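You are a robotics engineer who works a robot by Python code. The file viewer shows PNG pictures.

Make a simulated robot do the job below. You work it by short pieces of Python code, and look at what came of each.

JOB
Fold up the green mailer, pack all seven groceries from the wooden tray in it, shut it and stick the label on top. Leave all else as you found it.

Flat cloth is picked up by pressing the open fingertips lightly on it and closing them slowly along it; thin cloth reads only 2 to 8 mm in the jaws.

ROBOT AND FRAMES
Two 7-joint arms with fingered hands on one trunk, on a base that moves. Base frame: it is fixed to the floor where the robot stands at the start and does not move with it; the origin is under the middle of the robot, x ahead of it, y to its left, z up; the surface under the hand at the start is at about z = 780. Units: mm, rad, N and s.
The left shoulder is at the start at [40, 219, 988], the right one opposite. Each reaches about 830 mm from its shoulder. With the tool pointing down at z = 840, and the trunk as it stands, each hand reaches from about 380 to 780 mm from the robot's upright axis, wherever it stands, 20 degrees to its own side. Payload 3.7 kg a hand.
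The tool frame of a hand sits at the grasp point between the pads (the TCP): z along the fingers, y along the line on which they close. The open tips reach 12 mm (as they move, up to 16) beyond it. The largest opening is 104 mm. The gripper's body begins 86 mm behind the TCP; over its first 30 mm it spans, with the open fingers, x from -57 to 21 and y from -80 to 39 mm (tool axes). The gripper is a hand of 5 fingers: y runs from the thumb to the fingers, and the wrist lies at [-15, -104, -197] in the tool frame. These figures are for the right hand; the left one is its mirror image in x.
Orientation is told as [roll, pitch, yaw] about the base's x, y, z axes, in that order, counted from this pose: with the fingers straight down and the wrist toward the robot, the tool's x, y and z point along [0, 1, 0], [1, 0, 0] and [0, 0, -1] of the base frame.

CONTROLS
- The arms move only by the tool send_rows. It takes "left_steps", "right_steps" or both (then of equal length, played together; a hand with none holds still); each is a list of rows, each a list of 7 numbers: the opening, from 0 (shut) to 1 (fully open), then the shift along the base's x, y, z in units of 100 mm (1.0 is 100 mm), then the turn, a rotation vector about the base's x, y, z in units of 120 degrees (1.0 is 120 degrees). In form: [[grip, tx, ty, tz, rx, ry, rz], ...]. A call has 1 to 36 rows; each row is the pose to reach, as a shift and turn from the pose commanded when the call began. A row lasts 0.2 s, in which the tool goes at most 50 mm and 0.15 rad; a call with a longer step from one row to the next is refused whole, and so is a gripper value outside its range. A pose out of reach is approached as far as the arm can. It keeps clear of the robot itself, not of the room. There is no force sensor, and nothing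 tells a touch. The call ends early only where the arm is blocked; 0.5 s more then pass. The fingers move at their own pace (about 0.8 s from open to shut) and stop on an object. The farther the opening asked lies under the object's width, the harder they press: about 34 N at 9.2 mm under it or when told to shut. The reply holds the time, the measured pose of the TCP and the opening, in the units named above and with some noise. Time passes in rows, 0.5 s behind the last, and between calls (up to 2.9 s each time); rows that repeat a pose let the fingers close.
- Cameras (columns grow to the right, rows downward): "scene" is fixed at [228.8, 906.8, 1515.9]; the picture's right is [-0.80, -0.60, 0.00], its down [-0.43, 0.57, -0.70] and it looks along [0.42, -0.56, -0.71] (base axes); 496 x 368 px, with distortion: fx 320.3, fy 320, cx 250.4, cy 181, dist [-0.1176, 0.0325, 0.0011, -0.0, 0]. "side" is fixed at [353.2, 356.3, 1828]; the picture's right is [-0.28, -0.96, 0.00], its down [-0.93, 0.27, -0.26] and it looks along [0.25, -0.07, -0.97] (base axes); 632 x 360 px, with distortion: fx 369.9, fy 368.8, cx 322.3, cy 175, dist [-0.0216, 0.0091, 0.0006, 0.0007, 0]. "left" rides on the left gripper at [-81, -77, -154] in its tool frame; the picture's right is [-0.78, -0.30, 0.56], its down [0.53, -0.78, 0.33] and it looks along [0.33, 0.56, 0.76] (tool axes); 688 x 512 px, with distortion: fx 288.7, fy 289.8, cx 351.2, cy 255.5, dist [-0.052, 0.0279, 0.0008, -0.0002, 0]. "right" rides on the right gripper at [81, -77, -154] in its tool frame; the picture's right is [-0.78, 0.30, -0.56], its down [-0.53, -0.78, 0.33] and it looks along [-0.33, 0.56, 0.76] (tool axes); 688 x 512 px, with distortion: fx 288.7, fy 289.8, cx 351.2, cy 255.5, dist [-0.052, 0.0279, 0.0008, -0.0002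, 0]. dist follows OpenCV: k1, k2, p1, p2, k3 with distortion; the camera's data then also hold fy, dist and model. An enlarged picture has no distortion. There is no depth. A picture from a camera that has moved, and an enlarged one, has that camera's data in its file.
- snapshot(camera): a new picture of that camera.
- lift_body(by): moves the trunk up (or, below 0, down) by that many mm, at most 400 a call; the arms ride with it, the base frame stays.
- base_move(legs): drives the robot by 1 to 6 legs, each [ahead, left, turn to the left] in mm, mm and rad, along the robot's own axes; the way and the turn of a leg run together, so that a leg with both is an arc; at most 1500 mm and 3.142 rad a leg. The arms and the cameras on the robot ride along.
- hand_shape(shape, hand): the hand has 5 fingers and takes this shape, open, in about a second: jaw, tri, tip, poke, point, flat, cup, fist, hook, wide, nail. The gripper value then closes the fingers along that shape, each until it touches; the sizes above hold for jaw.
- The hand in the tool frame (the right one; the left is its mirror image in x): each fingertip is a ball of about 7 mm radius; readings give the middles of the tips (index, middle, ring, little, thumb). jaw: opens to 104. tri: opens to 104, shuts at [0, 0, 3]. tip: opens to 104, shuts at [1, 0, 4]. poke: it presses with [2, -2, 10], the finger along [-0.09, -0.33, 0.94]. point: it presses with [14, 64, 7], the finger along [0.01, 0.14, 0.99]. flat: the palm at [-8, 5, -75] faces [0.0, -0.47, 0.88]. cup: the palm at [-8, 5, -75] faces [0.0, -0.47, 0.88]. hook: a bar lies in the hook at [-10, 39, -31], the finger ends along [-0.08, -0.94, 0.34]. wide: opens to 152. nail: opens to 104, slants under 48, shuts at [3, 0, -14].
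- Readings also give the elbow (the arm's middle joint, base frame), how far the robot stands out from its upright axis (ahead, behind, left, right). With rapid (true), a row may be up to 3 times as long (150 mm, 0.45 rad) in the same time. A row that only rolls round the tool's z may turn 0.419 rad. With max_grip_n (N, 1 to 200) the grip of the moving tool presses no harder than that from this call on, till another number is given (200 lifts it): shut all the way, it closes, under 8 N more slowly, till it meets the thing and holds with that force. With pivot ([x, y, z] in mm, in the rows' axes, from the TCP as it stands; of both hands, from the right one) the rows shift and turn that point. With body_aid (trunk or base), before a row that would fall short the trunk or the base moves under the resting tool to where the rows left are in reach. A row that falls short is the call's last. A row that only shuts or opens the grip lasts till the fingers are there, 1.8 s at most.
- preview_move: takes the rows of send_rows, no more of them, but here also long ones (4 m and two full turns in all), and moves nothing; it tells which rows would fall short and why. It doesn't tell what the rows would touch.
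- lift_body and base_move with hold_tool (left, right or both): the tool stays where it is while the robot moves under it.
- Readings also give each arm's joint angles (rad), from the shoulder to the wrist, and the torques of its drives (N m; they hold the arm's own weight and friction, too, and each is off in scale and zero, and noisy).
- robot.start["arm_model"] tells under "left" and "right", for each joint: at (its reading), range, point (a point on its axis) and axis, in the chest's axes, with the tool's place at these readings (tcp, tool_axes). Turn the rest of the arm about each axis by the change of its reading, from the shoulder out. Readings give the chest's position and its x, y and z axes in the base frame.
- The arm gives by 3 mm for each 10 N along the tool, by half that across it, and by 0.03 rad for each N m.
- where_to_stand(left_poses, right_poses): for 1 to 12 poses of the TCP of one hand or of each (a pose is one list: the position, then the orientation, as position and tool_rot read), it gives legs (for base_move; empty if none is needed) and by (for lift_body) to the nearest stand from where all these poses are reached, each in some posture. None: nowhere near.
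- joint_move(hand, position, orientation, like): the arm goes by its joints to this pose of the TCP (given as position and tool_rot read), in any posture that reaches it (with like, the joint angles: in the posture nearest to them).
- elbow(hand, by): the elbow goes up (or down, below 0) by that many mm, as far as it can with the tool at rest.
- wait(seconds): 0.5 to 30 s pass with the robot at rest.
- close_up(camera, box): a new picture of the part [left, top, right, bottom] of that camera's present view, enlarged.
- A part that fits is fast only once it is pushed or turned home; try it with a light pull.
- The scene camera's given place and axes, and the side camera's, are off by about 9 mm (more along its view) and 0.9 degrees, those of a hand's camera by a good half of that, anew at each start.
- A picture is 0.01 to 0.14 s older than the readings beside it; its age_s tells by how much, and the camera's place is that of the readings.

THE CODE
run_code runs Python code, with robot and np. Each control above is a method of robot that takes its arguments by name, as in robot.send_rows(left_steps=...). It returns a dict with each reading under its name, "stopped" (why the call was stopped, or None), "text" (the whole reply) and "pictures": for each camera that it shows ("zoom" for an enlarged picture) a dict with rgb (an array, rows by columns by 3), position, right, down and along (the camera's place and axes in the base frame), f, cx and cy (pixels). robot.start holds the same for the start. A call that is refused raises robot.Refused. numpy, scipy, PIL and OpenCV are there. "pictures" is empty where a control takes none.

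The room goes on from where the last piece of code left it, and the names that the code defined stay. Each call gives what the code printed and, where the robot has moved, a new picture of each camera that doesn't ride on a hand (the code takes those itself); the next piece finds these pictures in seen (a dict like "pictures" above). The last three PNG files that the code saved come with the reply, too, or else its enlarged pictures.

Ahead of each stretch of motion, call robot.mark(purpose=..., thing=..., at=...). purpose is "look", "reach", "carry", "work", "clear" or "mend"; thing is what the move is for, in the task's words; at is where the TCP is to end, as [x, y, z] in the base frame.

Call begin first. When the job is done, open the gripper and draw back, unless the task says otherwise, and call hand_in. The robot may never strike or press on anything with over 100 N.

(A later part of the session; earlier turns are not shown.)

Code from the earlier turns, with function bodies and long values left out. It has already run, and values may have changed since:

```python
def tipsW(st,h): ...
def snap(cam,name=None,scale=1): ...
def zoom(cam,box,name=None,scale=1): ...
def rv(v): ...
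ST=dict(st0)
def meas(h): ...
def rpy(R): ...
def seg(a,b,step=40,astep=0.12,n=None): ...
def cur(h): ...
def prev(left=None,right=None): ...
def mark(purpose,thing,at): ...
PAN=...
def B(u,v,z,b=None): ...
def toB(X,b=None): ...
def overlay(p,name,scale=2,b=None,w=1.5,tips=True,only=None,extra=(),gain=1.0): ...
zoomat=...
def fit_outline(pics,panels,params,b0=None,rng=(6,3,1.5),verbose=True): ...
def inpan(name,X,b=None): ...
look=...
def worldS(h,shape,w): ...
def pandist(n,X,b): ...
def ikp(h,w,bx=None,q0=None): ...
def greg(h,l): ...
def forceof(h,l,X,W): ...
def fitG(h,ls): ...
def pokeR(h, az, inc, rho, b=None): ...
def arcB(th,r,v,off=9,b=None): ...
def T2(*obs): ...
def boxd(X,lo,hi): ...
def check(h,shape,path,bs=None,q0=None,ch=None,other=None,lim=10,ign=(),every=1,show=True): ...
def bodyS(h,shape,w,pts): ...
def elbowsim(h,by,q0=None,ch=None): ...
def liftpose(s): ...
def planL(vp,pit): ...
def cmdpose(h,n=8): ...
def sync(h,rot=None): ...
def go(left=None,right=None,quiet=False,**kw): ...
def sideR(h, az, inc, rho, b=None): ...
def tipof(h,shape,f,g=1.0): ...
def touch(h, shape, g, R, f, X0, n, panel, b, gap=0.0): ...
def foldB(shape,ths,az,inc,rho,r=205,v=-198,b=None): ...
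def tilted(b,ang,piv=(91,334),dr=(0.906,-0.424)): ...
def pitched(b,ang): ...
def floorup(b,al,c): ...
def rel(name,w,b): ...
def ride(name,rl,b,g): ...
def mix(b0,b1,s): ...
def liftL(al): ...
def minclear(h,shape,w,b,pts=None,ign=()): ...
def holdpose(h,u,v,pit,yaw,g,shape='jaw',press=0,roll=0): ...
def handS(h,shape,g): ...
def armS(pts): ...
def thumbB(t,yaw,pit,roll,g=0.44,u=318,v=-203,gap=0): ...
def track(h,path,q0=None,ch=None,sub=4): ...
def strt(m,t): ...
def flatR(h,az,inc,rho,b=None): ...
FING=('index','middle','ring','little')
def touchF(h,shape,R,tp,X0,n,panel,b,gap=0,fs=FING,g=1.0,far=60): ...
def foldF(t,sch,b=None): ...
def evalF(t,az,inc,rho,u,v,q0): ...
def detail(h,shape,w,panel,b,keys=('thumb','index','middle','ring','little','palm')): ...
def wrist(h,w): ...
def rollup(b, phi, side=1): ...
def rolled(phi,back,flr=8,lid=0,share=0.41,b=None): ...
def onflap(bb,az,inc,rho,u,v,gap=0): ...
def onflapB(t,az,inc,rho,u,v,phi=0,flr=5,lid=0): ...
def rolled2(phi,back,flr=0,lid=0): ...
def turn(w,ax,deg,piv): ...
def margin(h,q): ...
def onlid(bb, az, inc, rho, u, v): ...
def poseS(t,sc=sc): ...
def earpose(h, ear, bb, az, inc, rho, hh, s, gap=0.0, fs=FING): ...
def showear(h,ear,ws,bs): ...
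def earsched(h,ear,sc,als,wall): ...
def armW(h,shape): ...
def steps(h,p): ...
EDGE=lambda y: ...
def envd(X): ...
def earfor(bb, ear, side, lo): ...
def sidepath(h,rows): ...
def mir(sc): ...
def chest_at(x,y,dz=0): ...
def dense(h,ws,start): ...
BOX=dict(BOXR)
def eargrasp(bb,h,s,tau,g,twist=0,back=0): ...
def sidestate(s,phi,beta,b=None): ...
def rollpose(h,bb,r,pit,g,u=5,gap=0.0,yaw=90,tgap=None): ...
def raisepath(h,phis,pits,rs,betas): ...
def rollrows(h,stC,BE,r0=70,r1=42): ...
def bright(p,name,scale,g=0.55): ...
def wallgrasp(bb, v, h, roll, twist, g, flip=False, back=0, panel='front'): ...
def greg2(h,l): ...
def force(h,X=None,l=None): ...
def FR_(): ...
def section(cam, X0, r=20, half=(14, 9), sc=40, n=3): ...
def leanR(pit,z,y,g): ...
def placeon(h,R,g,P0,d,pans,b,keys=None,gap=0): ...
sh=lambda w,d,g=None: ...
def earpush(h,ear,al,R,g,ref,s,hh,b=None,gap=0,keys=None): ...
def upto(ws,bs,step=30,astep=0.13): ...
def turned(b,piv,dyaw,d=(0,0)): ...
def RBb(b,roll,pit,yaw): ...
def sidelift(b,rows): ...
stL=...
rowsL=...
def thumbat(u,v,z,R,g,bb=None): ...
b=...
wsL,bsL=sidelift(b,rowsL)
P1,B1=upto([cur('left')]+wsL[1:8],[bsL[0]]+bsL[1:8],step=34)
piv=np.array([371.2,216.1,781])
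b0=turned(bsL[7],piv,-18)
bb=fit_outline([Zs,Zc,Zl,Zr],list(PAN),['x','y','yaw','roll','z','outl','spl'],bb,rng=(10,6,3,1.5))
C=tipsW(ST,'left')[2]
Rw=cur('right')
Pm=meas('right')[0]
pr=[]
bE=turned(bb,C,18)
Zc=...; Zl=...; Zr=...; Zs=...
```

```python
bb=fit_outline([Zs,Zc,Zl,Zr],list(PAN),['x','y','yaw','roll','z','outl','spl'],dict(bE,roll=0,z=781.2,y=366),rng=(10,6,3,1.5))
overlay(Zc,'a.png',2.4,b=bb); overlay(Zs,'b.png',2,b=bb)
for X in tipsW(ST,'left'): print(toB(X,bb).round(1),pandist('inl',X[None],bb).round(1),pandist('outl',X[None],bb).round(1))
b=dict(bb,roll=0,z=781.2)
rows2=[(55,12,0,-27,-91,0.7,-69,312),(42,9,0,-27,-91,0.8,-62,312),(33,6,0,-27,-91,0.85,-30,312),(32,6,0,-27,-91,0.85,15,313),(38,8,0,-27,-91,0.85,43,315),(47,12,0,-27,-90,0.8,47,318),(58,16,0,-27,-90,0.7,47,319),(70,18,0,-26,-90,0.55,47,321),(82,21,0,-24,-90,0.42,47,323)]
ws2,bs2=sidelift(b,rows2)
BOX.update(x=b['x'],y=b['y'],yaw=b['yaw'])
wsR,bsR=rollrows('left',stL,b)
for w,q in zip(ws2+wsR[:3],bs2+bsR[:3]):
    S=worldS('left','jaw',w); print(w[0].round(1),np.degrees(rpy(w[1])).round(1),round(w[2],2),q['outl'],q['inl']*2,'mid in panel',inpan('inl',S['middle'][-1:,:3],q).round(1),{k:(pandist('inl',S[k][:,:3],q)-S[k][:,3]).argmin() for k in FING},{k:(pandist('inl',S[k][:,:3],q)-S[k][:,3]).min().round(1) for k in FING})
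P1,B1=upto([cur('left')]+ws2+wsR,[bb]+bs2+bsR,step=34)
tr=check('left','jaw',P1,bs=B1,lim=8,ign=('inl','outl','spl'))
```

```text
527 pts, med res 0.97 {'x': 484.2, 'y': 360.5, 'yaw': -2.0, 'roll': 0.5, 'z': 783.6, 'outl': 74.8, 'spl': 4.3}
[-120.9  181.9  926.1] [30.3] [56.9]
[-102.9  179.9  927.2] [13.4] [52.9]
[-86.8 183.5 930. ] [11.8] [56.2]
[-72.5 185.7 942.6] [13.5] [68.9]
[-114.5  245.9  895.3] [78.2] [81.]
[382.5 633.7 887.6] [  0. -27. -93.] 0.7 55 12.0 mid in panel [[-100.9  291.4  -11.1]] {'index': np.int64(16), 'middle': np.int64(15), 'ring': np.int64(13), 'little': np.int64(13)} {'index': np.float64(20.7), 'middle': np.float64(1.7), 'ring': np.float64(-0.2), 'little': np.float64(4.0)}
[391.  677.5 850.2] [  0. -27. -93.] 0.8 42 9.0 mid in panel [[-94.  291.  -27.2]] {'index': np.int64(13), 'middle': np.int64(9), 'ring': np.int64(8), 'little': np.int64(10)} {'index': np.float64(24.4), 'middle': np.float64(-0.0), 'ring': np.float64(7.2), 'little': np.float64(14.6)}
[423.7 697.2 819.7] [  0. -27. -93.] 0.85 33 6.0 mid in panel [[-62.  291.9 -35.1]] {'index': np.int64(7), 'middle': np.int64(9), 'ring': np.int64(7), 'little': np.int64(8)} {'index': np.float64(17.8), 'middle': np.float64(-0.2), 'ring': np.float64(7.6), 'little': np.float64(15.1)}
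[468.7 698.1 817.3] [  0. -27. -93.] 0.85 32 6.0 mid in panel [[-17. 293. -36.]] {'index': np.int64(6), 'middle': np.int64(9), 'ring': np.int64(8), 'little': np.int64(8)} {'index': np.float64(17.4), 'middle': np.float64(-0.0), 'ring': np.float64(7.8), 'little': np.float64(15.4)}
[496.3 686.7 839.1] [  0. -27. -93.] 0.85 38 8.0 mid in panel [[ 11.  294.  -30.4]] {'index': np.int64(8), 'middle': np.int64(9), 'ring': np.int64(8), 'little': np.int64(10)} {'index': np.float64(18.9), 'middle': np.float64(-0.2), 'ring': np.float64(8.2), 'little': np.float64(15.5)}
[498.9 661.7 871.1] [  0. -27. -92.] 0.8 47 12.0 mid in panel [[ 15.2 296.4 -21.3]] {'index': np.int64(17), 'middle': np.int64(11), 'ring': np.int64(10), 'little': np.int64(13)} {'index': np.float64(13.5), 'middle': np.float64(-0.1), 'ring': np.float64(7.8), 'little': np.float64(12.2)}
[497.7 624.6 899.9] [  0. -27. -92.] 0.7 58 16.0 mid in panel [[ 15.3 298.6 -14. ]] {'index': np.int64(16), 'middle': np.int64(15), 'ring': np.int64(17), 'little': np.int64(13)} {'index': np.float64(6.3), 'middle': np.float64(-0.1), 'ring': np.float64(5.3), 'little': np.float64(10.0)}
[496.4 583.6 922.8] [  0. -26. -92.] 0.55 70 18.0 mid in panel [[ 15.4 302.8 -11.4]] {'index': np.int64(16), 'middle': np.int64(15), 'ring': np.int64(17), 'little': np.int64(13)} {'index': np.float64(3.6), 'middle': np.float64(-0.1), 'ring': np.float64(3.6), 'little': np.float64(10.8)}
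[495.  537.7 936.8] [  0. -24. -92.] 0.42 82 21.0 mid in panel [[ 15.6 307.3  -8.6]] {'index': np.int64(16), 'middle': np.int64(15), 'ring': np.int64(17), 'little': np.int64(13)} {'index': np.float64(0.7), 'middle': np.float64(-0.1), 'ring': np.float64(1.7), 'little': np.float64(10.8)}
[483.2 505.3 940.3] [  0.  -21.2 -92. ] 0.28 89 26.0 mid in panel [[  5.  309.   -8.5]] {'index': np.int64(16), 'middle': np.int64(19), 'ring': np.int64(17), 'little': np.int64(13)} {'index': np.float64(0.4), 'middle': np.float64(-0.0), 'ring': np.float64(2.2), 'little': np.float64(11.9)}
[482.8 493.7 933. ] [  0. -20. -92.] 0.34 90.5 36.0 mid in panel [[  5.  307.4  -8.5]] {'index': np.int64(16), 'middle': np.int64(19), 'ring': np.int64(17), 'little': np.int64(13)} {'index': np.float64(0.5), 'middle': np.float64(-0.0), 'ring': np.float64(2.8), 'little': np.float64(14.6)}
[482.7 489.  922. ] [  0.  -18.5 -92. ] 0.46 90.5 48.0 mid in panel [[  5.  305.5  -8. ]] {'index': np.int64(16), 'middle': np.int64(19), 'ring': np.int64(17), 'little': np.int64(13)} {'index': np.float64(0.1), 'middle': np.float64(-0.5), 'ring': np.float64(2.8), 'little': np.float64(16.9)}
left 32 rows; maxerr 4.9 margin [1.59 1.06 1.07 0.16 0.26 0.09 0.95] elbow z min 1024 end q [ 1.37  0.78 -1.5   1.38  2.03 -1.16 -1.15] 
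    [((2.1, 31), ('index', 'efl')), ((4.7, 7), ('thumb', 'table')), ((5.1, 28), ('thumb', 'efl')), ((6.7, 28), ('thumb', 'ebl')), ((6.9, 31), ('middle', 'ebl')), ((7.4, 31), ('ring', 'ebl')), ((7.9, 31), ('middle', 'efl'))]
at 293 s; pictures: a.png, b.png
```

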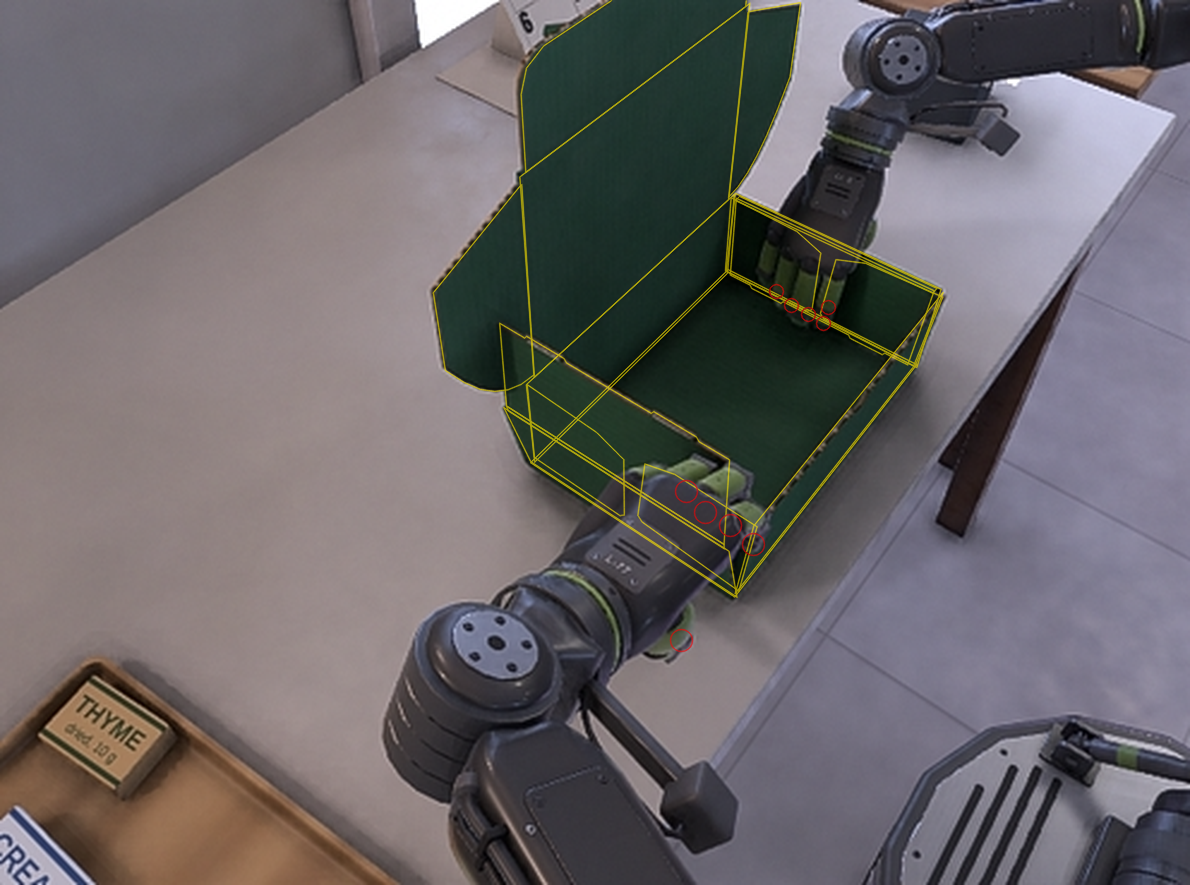

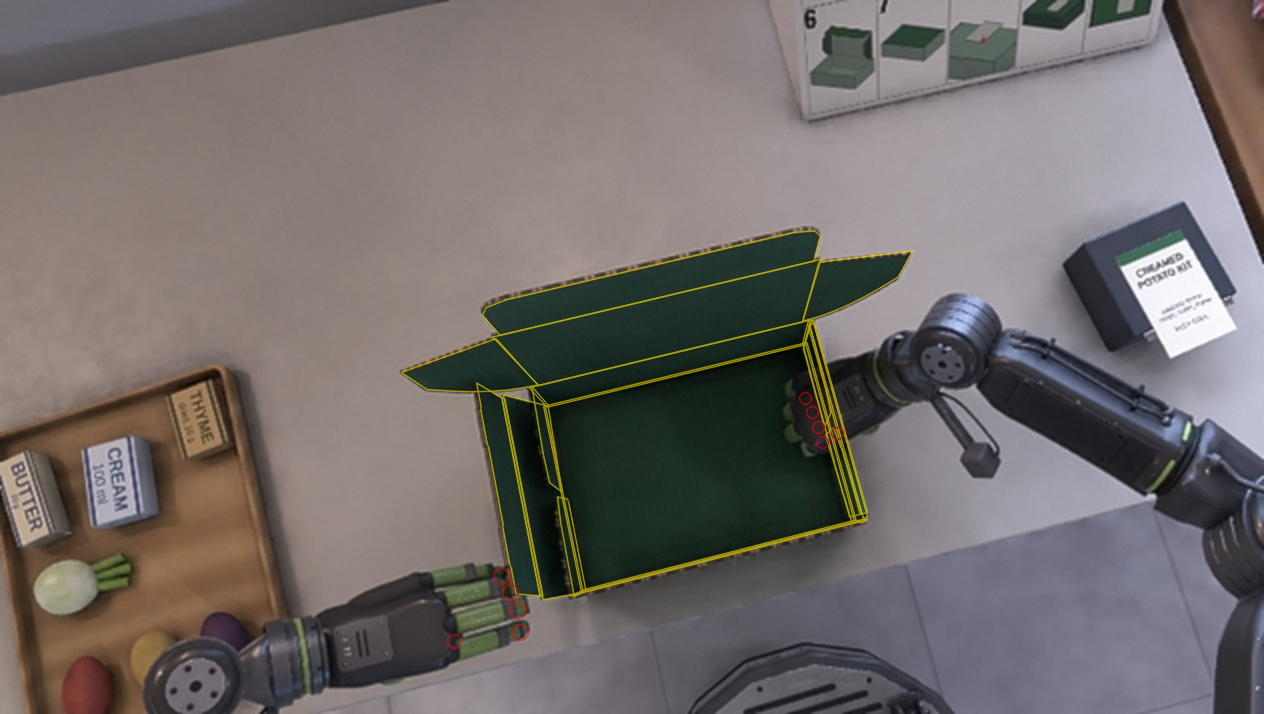

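```python
rows2=[(57,11,0,-26,-91,0.55,-70,318),(44,9,0,-26,-91,0.55,-66,320),(36,7,0,-26,-91,0.55,-36,322),(35,7,0,-26,-91,0.55,5,322),(40,9,0,-26,-91,0.55,33,323),(48,12,0,-26,-90,0.55,36,324),(58,15,0,-26,-90,0.55,36,325),(70,18,0,-26,-90,0.5,36,326),(82,21,0,-24,-90,0.4,36,326)]
ws2,bs2=sidelift(b,rows2)
for w,q in zip(ws2+wsR[:3],bs2+bsR[:3]):
    S=worldS('left','jaw',w); print(w[0].round(1),np.degrees(rpy(w[1])).round(1),round(w[2],2),q['outl'],q['inl']*2,'mid in panel',inpan('inl',S['middle'][-1:,:3],q).round(1),[int((pandist('inl',S[k][:,:3],q)-S[k][:,3]).argmin()) for k in FING],[float((pandist('inl',S[k][:,:3],q)-S[k][:,3]).min().round(1)) for k in FING])
P1,B1=upto([cur('left')]+ws2+wsR,[bb]+bs2+bsR,step=34)
tr=check('left','jaw',P1,bs=B1,lim=8,ign=('inl','outl','spl'))
Pa,Ba=upto([cur('left')]+ws2[:7],[bb]+bs2[:7],step=34)
print(len(Pa)); prev(left=Pa)
```

```text
[381.4 628.9 899.5] [  0. -26. -93.] 0.55 57 11.0 mid in panel [[-101.7  298.4  -14.1]] [13, 13, 10, 13] [22.7, 3.2, -0.1, 6.3]
[386.7 668.  869.8] [  0. -26. -93.] 0.55 44 9.0 mid in panel [[-97.7 300.9 -25.7]] [10, 11, 10, 9] [23.1, -0.1, 2.1, 8.9]
[417.6 692.1 841. ] [  0. -26. -93.] 0.55 36 7.0 mid in panel [[-67.7 304.  -39.5]] [8, 9, 8, 8] [17.6, -0.0, 7.3, 16.0]
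[458.6 692.1 838.4] [  0. -26. -93.] 0.55 35 7.0 mid in panel [[-26.7 304.1 -39.5]] [7, 9, 8, 9] [16.2, -0.1, 7.7, 16.2]
[486.2 678.8 858.6] [  0. -26. -93.] 0.55 40 9.0 mid in panel [[  1.3 304.3 -32.8]] [8, 11, 10, 9] [15.5, -0.1, 7.1, 13.7]
[487.9 655.6 884.7] [  0. -26. -92.] 0.55 48 12.0 mid in panel [[  4.5 304.2 -24.6]] [10, 12, 11, 10] [13.6, -0.1, 6.8, 12.9]
[486.8 623.9 909.1] [  0. -26. -92.] 0.55 58 15.0 mid in panel [[  4.4 305.4 -16.9]] [16, 13, 13, 13] [9.0, -0.1, 6.1, 11.3]
[485.4 582.2 929.1] [  0. -26. -92.] 0.5 70 18.0 mid in panel [[  4.5 308.  -11.8]] [16, 15, 17, 13] [3.9, -0.1, 4.0, 10.7]
[483.9 536.7 940.3] [  0. -24. -92.] 0.4 82 21.0 mid in panel [[  4.6 310.4  -8.7]] [16, 15, 17, 13] [0.8, -0.0, 1.8, 10.8]
[483.2 505.3 940.3] [  0.  -21.2 -92. ] 0.28 89 26.0 mid in panel [[  5.  309.   -8.5]] [16, 19, 17, 13] [0.4, -0.0, 2.2, 11.9]
[482.8 493.7 933. ] [  0. -20. -92.] 0.34 90.5 36.0 mid in panel [[  5.  307.4  -8.5]] [16, 19, 17, 13] [0.5, -0.0, 2.8, 14.6]
[482.7 489.  922. ] [  0.  -18.5 -92. ] 0.46 90.5 48.0 mid in panel [[  5.  305.5  -8. ]] [16, 19, 17, 13] [0.1, -0.5, 2.8, 16.9]
left 31 rows; maxerr 0.0 margin [1.55 1.18 0.99 0.52 0.27 0.23 1.1 ] elbow z min 1036 end q [ 1.42  0.79 -1.58  1.38  2.08 -1.13 -1.17] 
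    [((2.1, 30), ('index', 'efl')), ((5.1, 27), ('thumb', 'efl')), ((6.7, 27), ('thumb', 'ebl')), ((6.9, 30), ('middle', 'ebl')), ((7.4, 30), ('ring', 'ebl')), ((7.9, 30), ('middle', 'efl'))]
14
every row is in reach
at 293 s; pictures: scene, side
```

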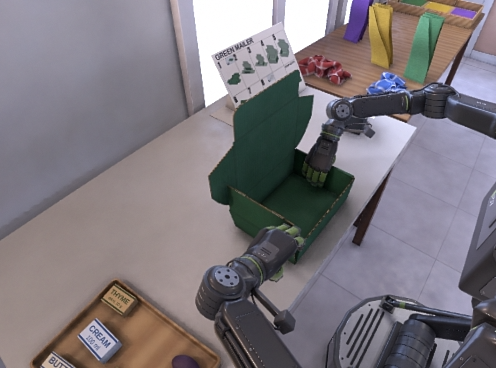

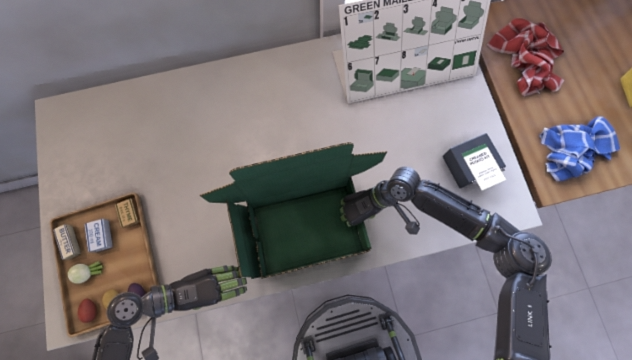

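```python
Pa,Ba=upto([cur('left')]+ws2[:3],[bb]+bs2[:3],step=34)
mark('mend','left side wall of the green mailer',ws2[4][0])
go(left=Pa)
bb=look(dict(b,outl=42,spl=4,inl=4),['x','y','yaw','outl','spl'],rng=(14,10,6,3,1.5))
overlay(Zl,'l.png',1.5,b=bb)
S=worldS('left','jaw',cur('left')); print([float((pandist('inl',S[k][:,:3],bb)-S[k][:,3]).min().round(1)) for k in FING])
```

```text
left meas [417.  691.1 840.1] meas-cmd [-0.6 -1.  -0.9] rot err [-0.001 -0.004 -0.   ] w 57.7 q [ 1.13  1.12 -1.34  1.03  2.57 -1.59 -1.86] elbow [158.9, 820.0, 1043.6]
636 pts, med res 0.86 {'x': 489.5, 'y': 361.0, 'yaw': -3.8, 'outl': 38.7, 'spl': 1.1}
[22.0, 3.5, 11.0, 19.5]
at 295 s; pictures: scene, side, a.png, b.png, l.png
```

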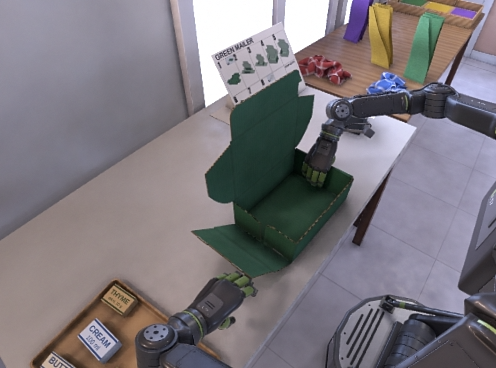

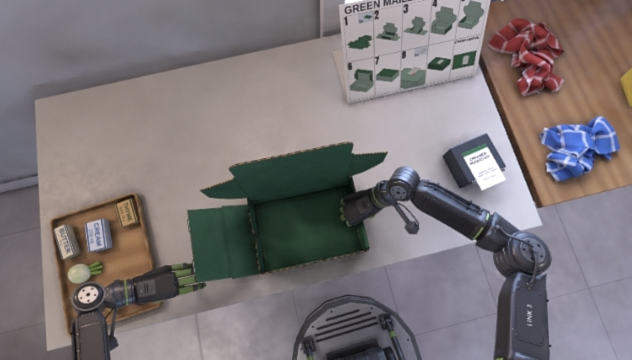

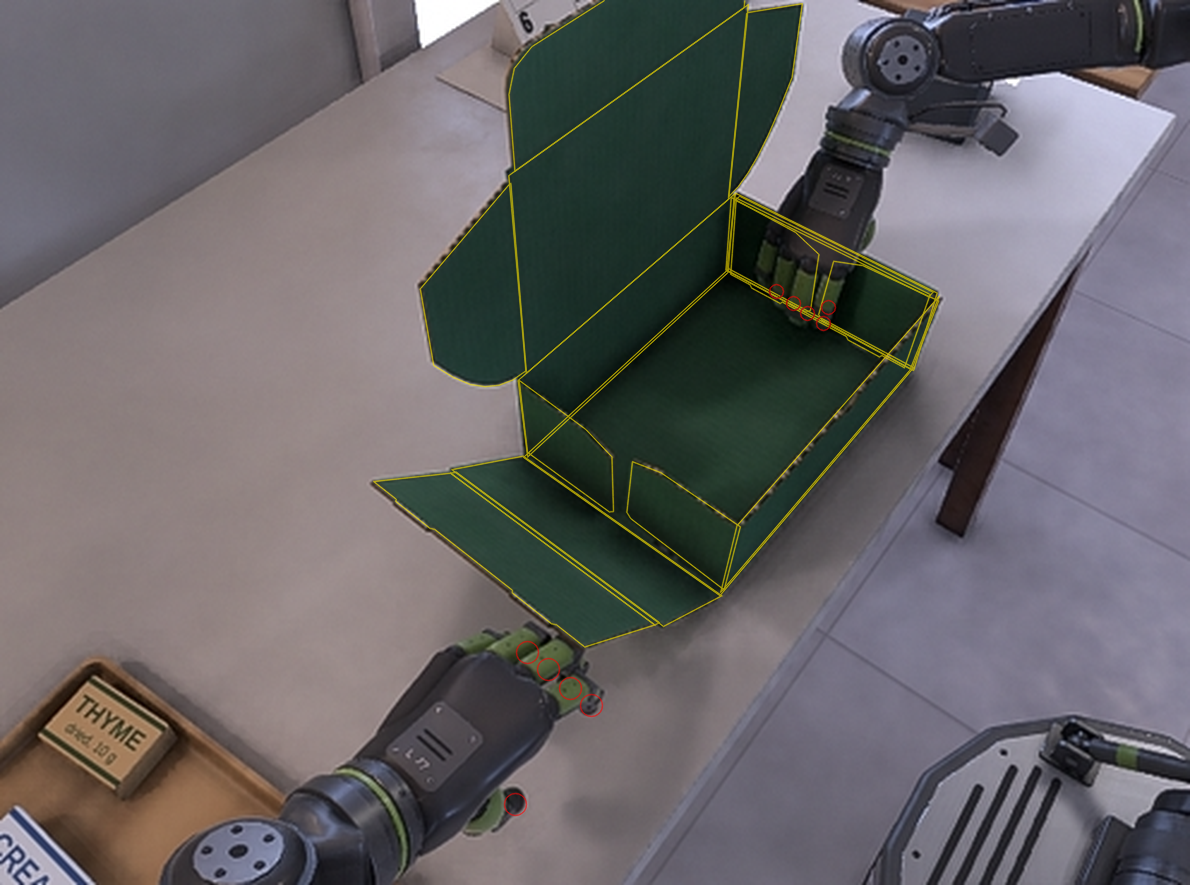

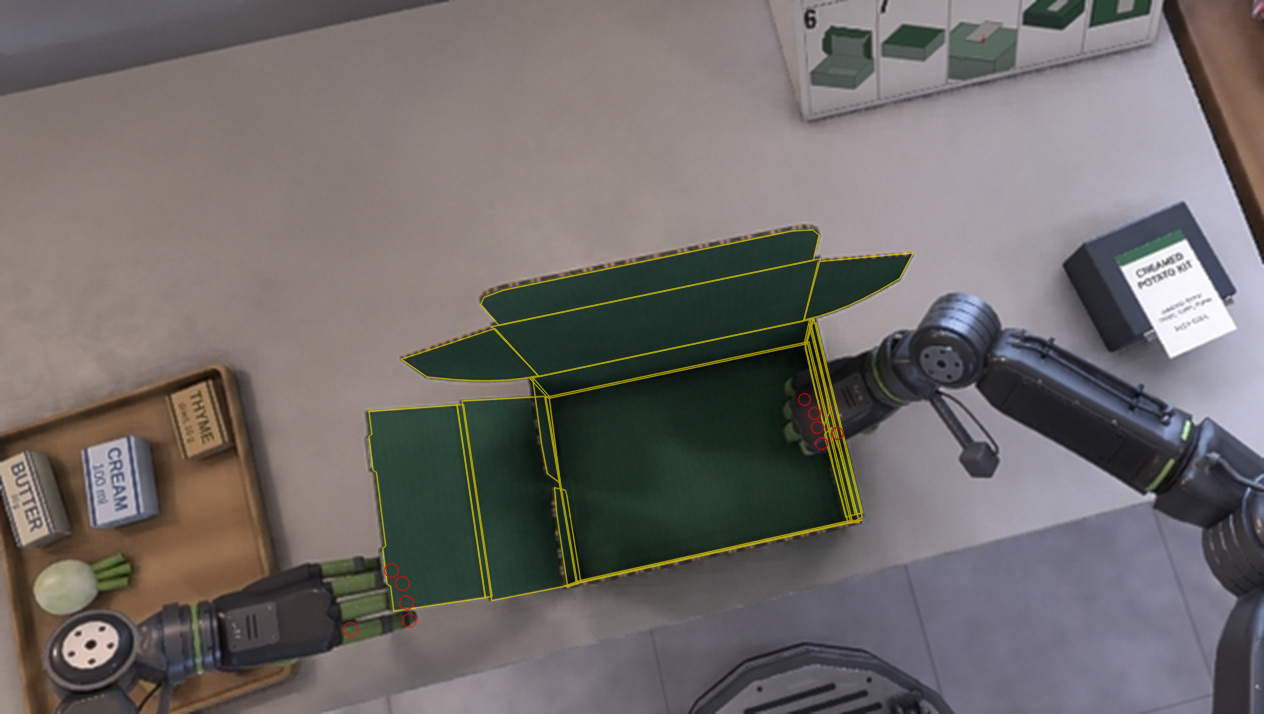

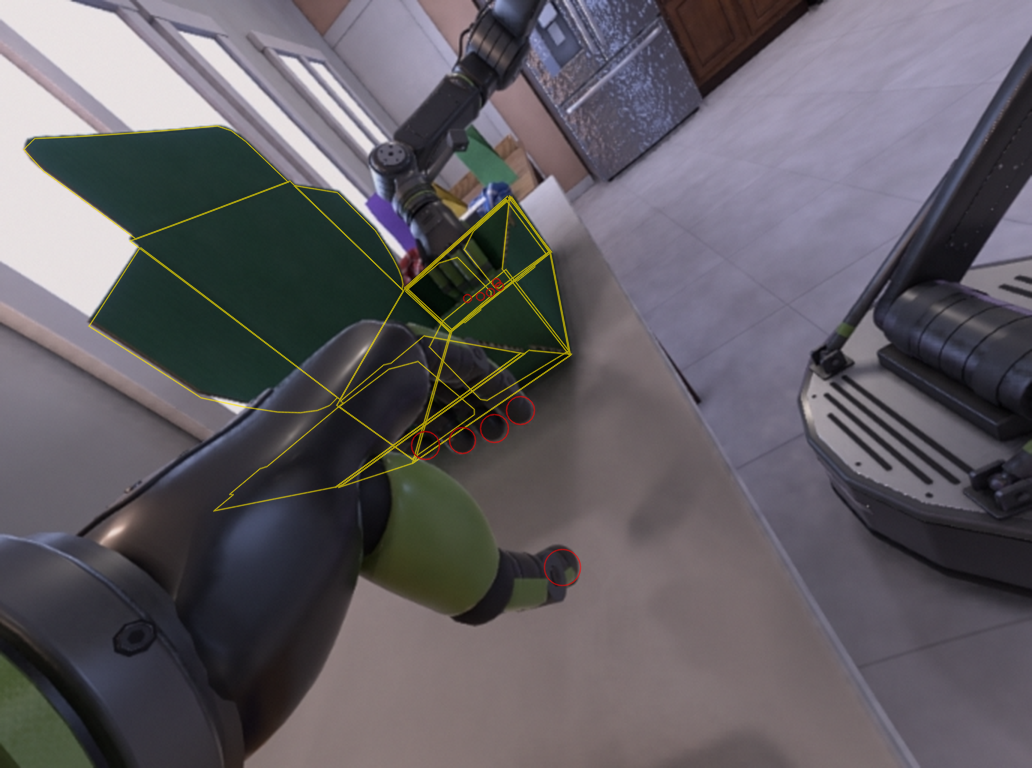

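```python
b=dict(b,x=bb['x'],y=bb['y'],yaw=bb['yaw']); BOX.update(x=b['x'],y=b['y'],yaw=b['yaw'])
rows2=[(33,5,0,-26,-89.5,0.55,-38,322),(33,5,0,-26,-89.5,0.55,0,322),(34,5,0,-26,-89.5,0.55,28,322),(41,8,0,-26,-89.5,0.55,34,323),(49,11,0,-26,-90,0.55,34,324),(59,13,0,-26,-90,0.55,34,325),(70,15,0,-26,-90,0.5,34,326),(81,18,0,-24,-90,0.4,35,326)]
ws2,bs2=sidelift(b,rows2); wsR,bsR=rollrows('left',stL,b)
Pa,Ba=upto([cur('left')]+ws2+wsR[:1],[bb]+bs2+bsR[:1],step=34)
tr=check('left','jaw',Pa,bs=Ba,lim=8,ign=('inl','outl','spl'))
Rw=cur('right'); pr=seg(Rw,sh(Rw,(0,0,-4)),n=2)
if prev(left=Pa):
    mark('work','left side wall of the green mailer',Pa[-1][0])
    go(left=Pa,right=pr)
    print(force('left'),force('right'))
    bb=look(dict(bsR[0]),['x','y','yaw','roll','z','outl','spl'],rng=(14,10,6,3,1.5))
    overlay(Zl,'l.png',1.5,b=bb)
```

```text
left 15 rows; maxerr 8.1 margin [1.62 1.08 1.2  0.23 0.31 0.12 1.  ] elbow z min 1031 end q [ 1.34  0.83 -1.25  1.25  2.35 -1.35 -1.32] 
    []
left hand would fall short: row 4 (row 4: the arm is stretched; short by 11.0 mm and 0.0 rad; another posture of the arm reaches the last pose; with body_aid the robot looks for a place from which the rows are in reach)
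at 295 s; pictures: scene, side
```

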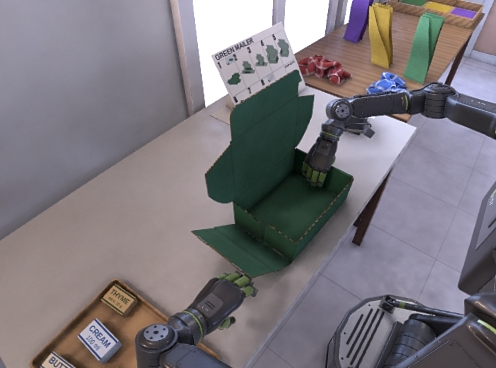

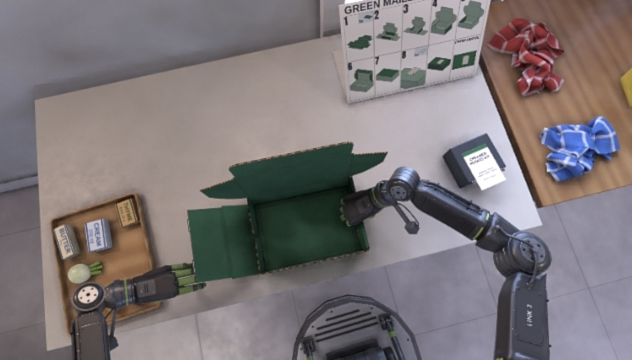

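```python
rows2=[(33.5,5,0,-26,-85,0.55,-38,322),(33.5,5,0,-26,-80,0.55,0,322),(34.5,5,0,-26,-78,0.55,26,323),(41,8,0,-26,-80,0.55,33,325),(49,11,0,-26,-83,0.55,34,326),(59,13,0,-26,-86,0.55,34,326),(70,15,0,-26,-89,0.5,34,326),(81,18,0,-24,-90,0.4,35,326)]
ws2,bs2=sidelift(b,rows2)
for w,q in zip(ws2+wsR[:1],bs2+bsR[:1]):
    S=worldS('left','jaw',w); print(w[0].round(1),np.degrees(rpy(w[1])).round(1),round(w[2],2),q['outl'],q['inl']*2,'mid in panel',inpan('inl',S['middle'][-1:,:3],q).round(1),inpan('inl',S['middle'][9:10,:3],q).round(1),[float((pandist('inl',S[k][:,:3],q)-S[k][:,3]).min().round(1)) for k in FING])
Pa,Ba=upto([cur('left')]+ws2+wsR[:1],[bb]+bs2+bsR[:1],step=34)
tr=check('left','jaw',Pa,bs=Ba,lim=8,ign=('inl','outl','spl'))
ok=prev(left=Pa)
```

```text
[429.2 697.1 828.5] [ -0.  -26.  -88.8] 0.55 33.5 5.0 mid in panel [[-68.7 302.1 -42.1]] [[-70.1 333.1  -9.8]] [14.3, -0.2, 7.8, 17.1]
[465.3 691.9 826.9] [  0.  -26.  -83.8] 0.55 33.5 5.0 mid in panel [[-29.6 300.  -42.4]] [[-31.3 330.9 -10.1]] [11.1, -0.2, 9.2, 20.1]
[490.5 688.3 830.1] [  0.  -26.  -81.8] 0.55 34.5 5.0 mid in panel [[ -3.1 300.1 -41.9]] [[ -5.  331.6 -10. ]] [11.8, -0.0, 9.9, 21.4]
[497.3 675.7 857.3] [  0.  -26.  -83.8] 0.55 41 8.0 mid in panel [[  3.4 302.4 -34.6]] [[  1.7 338.7  -8.4]] [13.2, -0.2, 10.8, 20.5]
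[497.7 653.3 885.9] [ -0.  -26.  -86.8] 0.55 49 11.0 mid in panel [[  3.7 304.3 -24.6]] [[  2.2 345.   -5.9]] [11.4, -0.2, 8.6, 16.4]
[496.9 623.7 909.5] [  0.  -26.  -89.8] 0.55 59 13.0 mid in panel [[  3.1 305.6 -17.4]] [[  1.8 349.3  -7.6]] [8.4, -0.1, 7.2, 13.5]
[495.7 586.9 927.8] [  0.  -26.  -92.8] 0.5 70 15.0 mid in panel [[  2.6 307.6 -12.7]] [[  1.6 352.4 -11.7]] [4.5, -0.0, 5.0, 11.2]
[494.4 544.9 939.8] [  0.  -24.  -93.8] 0.4 81 18.0 mid in panel [[  3.6 309.7  -9.8]] [[  2.6 354.4 -15.5]] [1.9, -0.1, 2.7, 10.7]
[493.2 505.2 940.1] [  0.  -21.2 -93.8] 0.28 89 26.0 mid in panel [[  5. 309.  -8.]] [[  4.  352.7 -20.9]] [-0.1, -0.5, 1.7, 11.4]
left 15 rows; maxerr 0.0 margin [1.55 1.25 1.18 0.7  0.27 0.45 1.14] elbow z min 1032 end q [ 1.42  0.84 -1.39  1.25  2.44 -1.31 -1.36] 
    []
every row is in reach
at 295 s; pictures: scene, side
```

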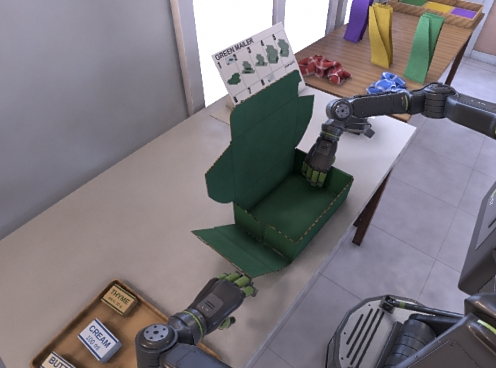

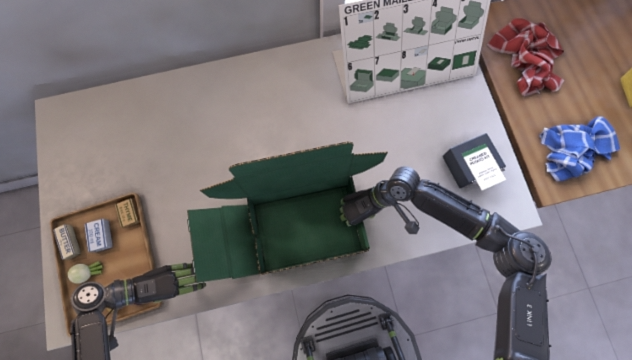

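```python
Rw=cur('right'); pr=seg(Rw,sh(Rw,(0,0,-4)),n=2)
mark('work','left side wall of the green mailer',Pa[-1][0])
go(left=Pa,right=pr)
print(force('left'),force('right'))
bb=look(dict(bsR[0]),['x','y','yaw','roll','z','outl','spl'],rng=(14,10,6,3,1.5))
overlay(Zl,'l.png',1.5,b=bb)
```

```text
left meas [492.5 506.  940.4] meas-cmd [-0.7  0.8  0.3] rot err [ 0.001 -0.003  0.001] w 23.3 q [ 1.35  0.83 -1.25  1.25  2.35 -1.35 -1.32] elbow [242.3, 767.2, 1062.6]
right meas [474.4 223.2 795.4] meas-cmd [-0.   1.4  7.4] rot err [-0.002 -0.     0.019] w 6.8 q [ 1.23  0.62 -1.4   1.38  1.87 -1.13 -1.12] elbow [267.8, -64.8, 1021.9]
[-2.2 -5.8 -0.7] [  2.9   2.1 -11.5]
550 pts, med res 0.92 {'x': 489.5, 'y': 361.2, 'yaw': -3.8, 'roll': 1.2, 'z': 785.8, 'outl': 89.2, 'spl': 5.2}
at 299 s; pictures: scene, side, a.png, b.png, l.png
```

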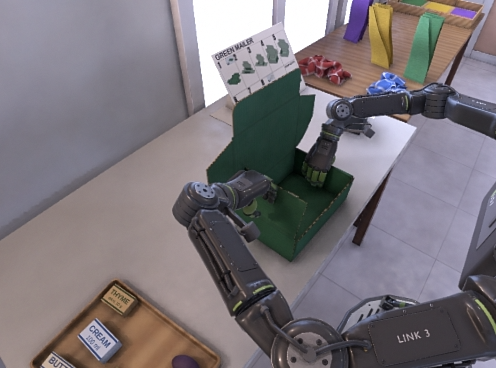

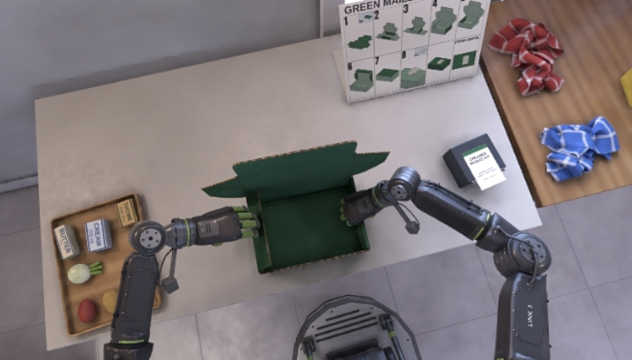

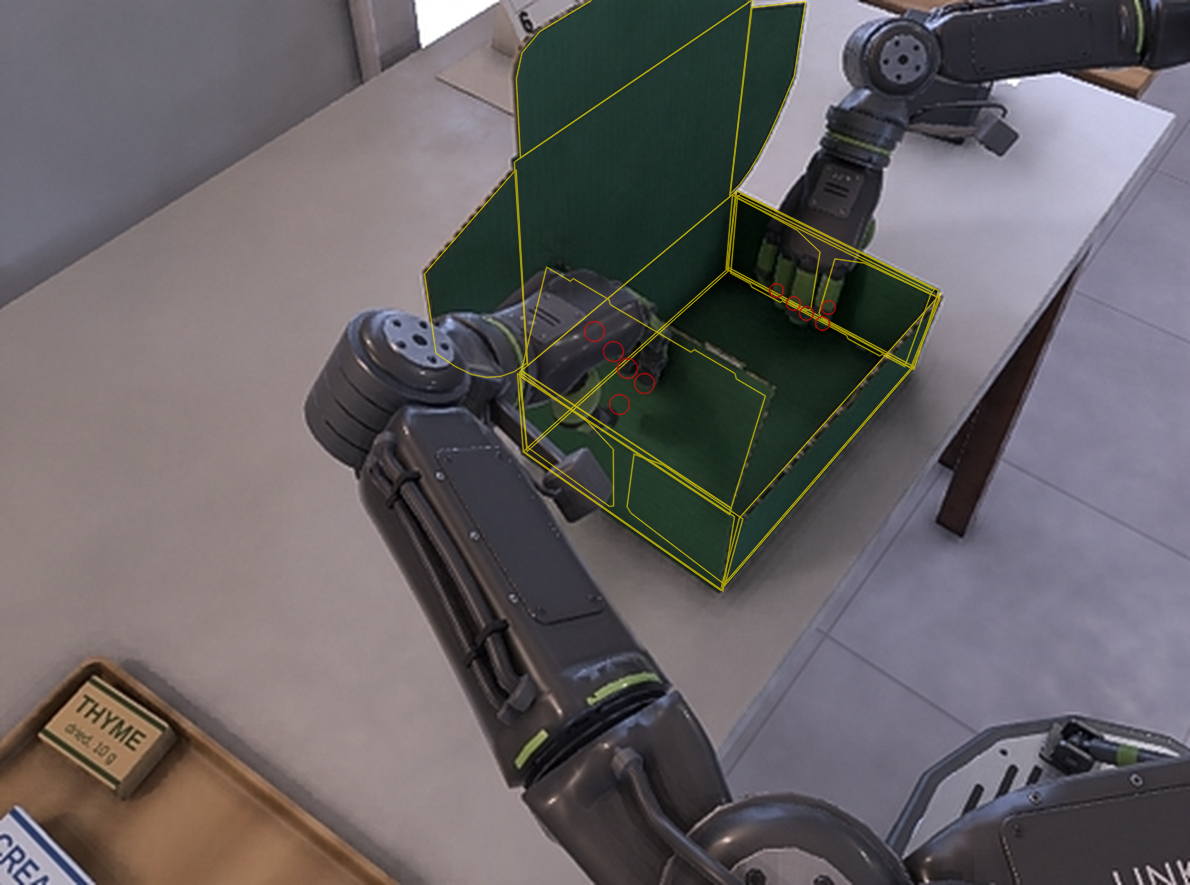

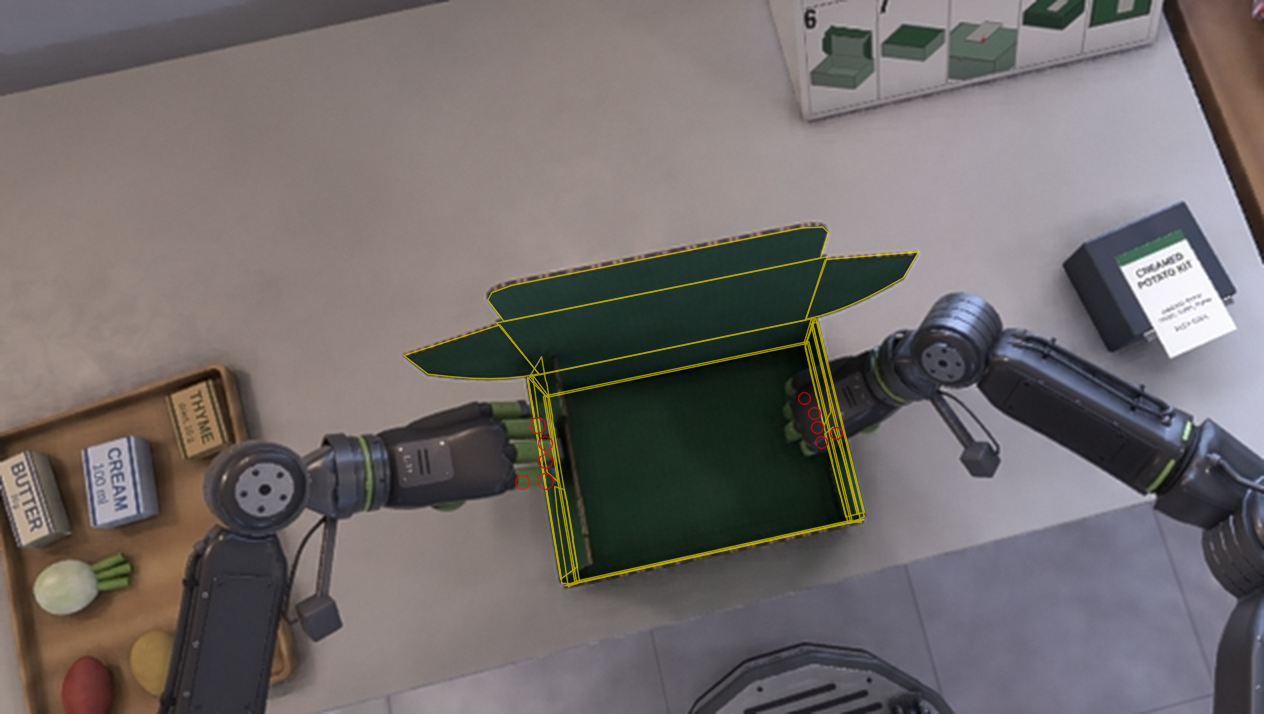

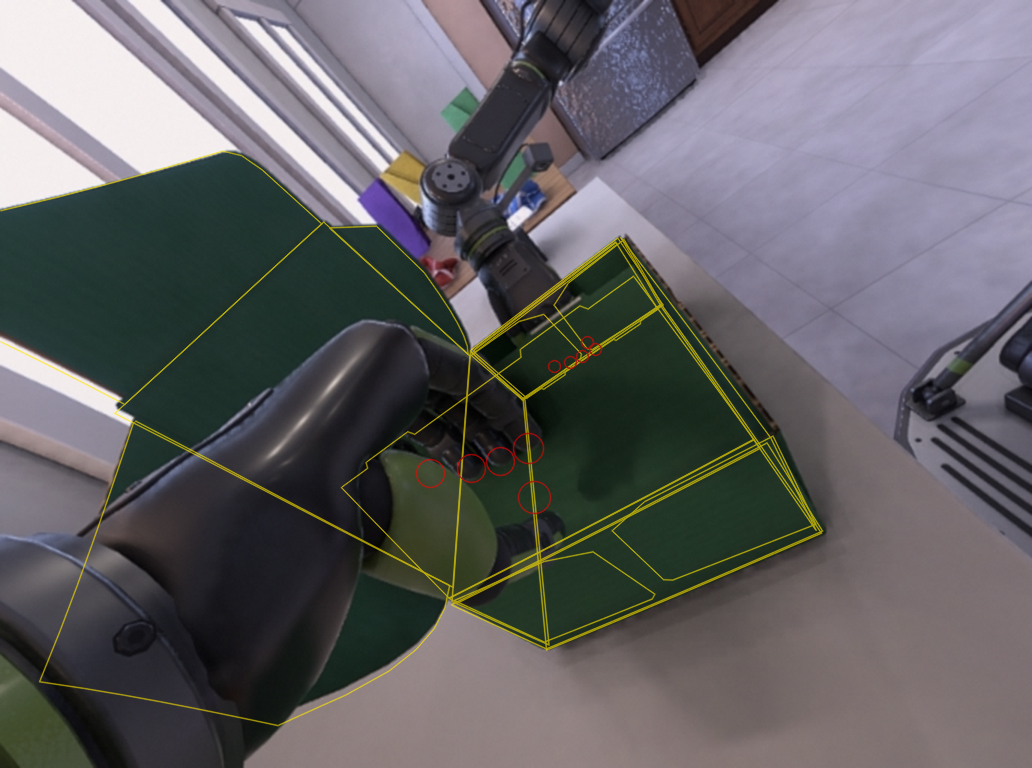

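```python
Zs=zoom('side',[150,60,420,320]);Zc=zoom('scene',[130,95,380,340]); Zr=snap('right'); Zl=snap('left')
b3=fit_outline([Zs,Zc,Zl,Zr],['floor','front','back','lid','tuck','fll','flr','outl','outr'],['x','y','yaw','roll','pitch','z','front','back','lid'],dict(bb,spl=14,inl=14,pitch=0),rng=(6,3,1.5))
overlay(Zl,'l.png',1.5,b=b3); overlay(Zr,'r.png',1.5,b=b3)
Z=zoomat('side',B(-60,140,870,b3),70); bright(Z,'z.png',1.5)
```

```text
424 pts, med res 0.56 {'x': 490.1, 'y': 361.7, 'yaw': -3.9, 'roll': 1.7, 'pitch': 0.0, 'z': 785.7, 'front': 85.2, 'back': 88.0, 'lid': 1.9}
at 299 s; pictures: l.png, r.png, z.png
```

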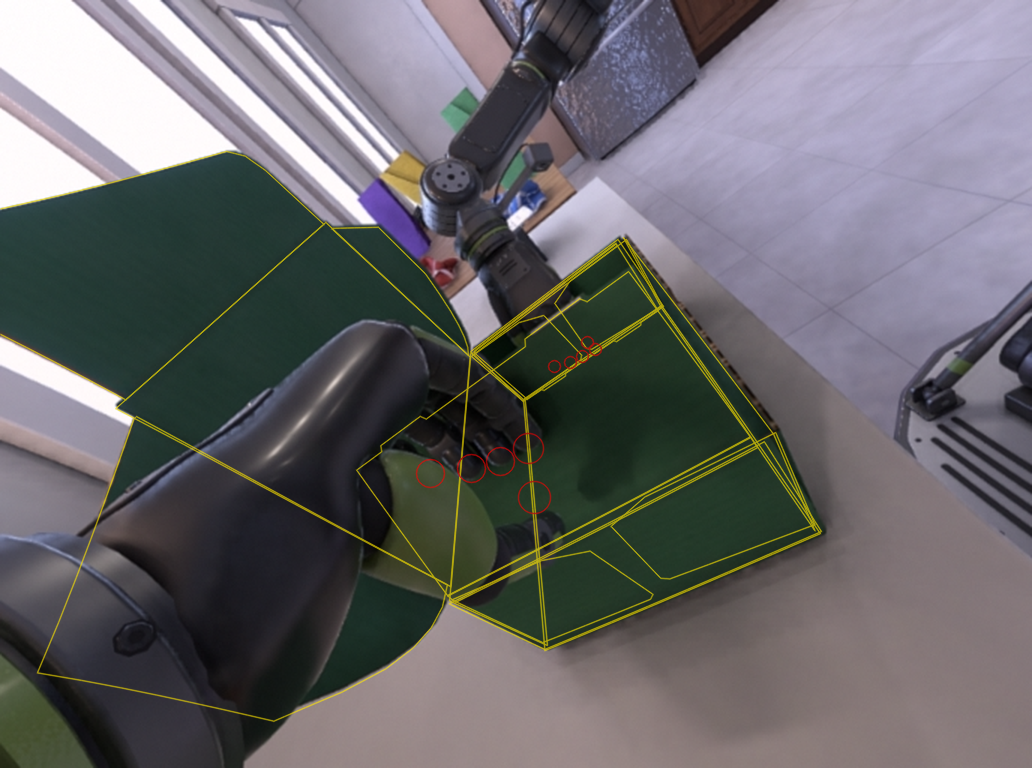

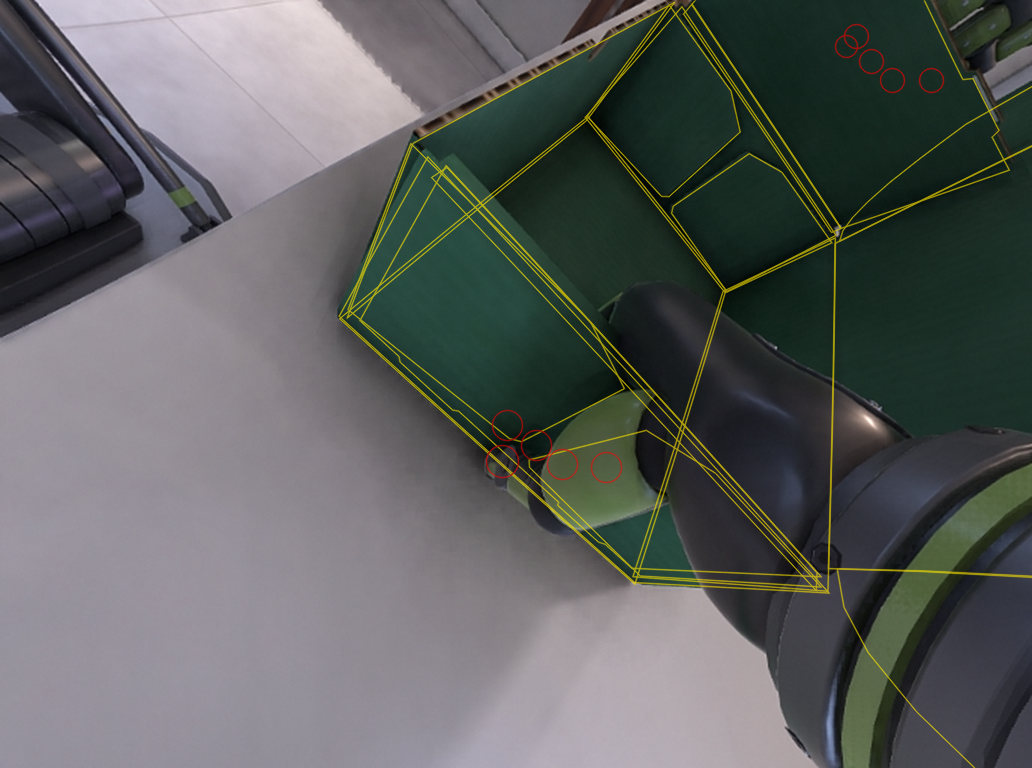

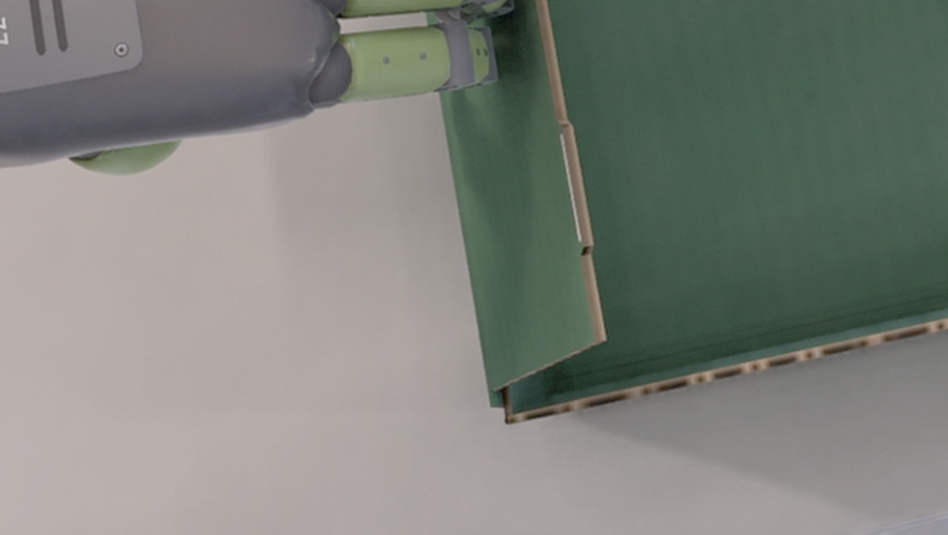

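```python
b=dict(b,x=490.0,y=361.6,yaw=-3.85,front=85.2,back=88.0,lid=1.9); BOX.update({k:b[k] for k in('x','y','yaw','front','back','lid')})
wsR,bsR=rollrows('left',stL,b)
Pb=wsR[1:9]
print([ (w[0].round(0),round(w[2],2)) for w in Pb])
if prev(left=Pb):
    mark('work','left inner wall of the green mailer',wsR[-1][0])
    go(left=Pb)
    print(force('left'),force('right'))
    bb=look(dict(bsR[8]),['x','y','yaw','roll','z','outl','front','back'],rng=(8,6,3,1.5),panels=['floor','front','back','lid','tuck','fll','flr','outl','outr'])
    overlay(Zr,'r.png',1.5,b=bb)
```

```text
[(array([493., 494., 933.]), np.float64(0.34)), (array([493., 490., 922.]), np.float64(0.46)), (array([492., 488., 911.]), np.float64(0.57)), (array([492., 486., 898.]), np.float64(0.63)), (array([492., 480., 888.]), np.float64(0.55)), (array([492., 480., 874.]), np.float64(0.54)), (array([492., 481., 863.]), np.float64(0.5)), (array([492., 484., 854.]), np.float64(0.43))]
every row is in reach
left meas [493.7 491.2 861.1] meas-cmd [1.5 6.8 7.5] rot err [ 0.005 -0.011  0.007] w 35.6 q [ 1.36  0.75 -1.41  1.33  2.06 -1.23 -1.19] elbow [256.6, 746.0, 1060.0]
[ -4.9 -21.1 -16.7] [  2.1   9.5 -11.8]
421 pts, med res 0.59 {'x': 490.4, 'y': 357.3, 'yaw': -3.9, 'roll': -0.2, 'z': 781.5, 'outl': 89.8, 'front': 85.6, 'back': 87.9}
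at 301 s; pictures: scene, side, a.png, b.png, r.png
```

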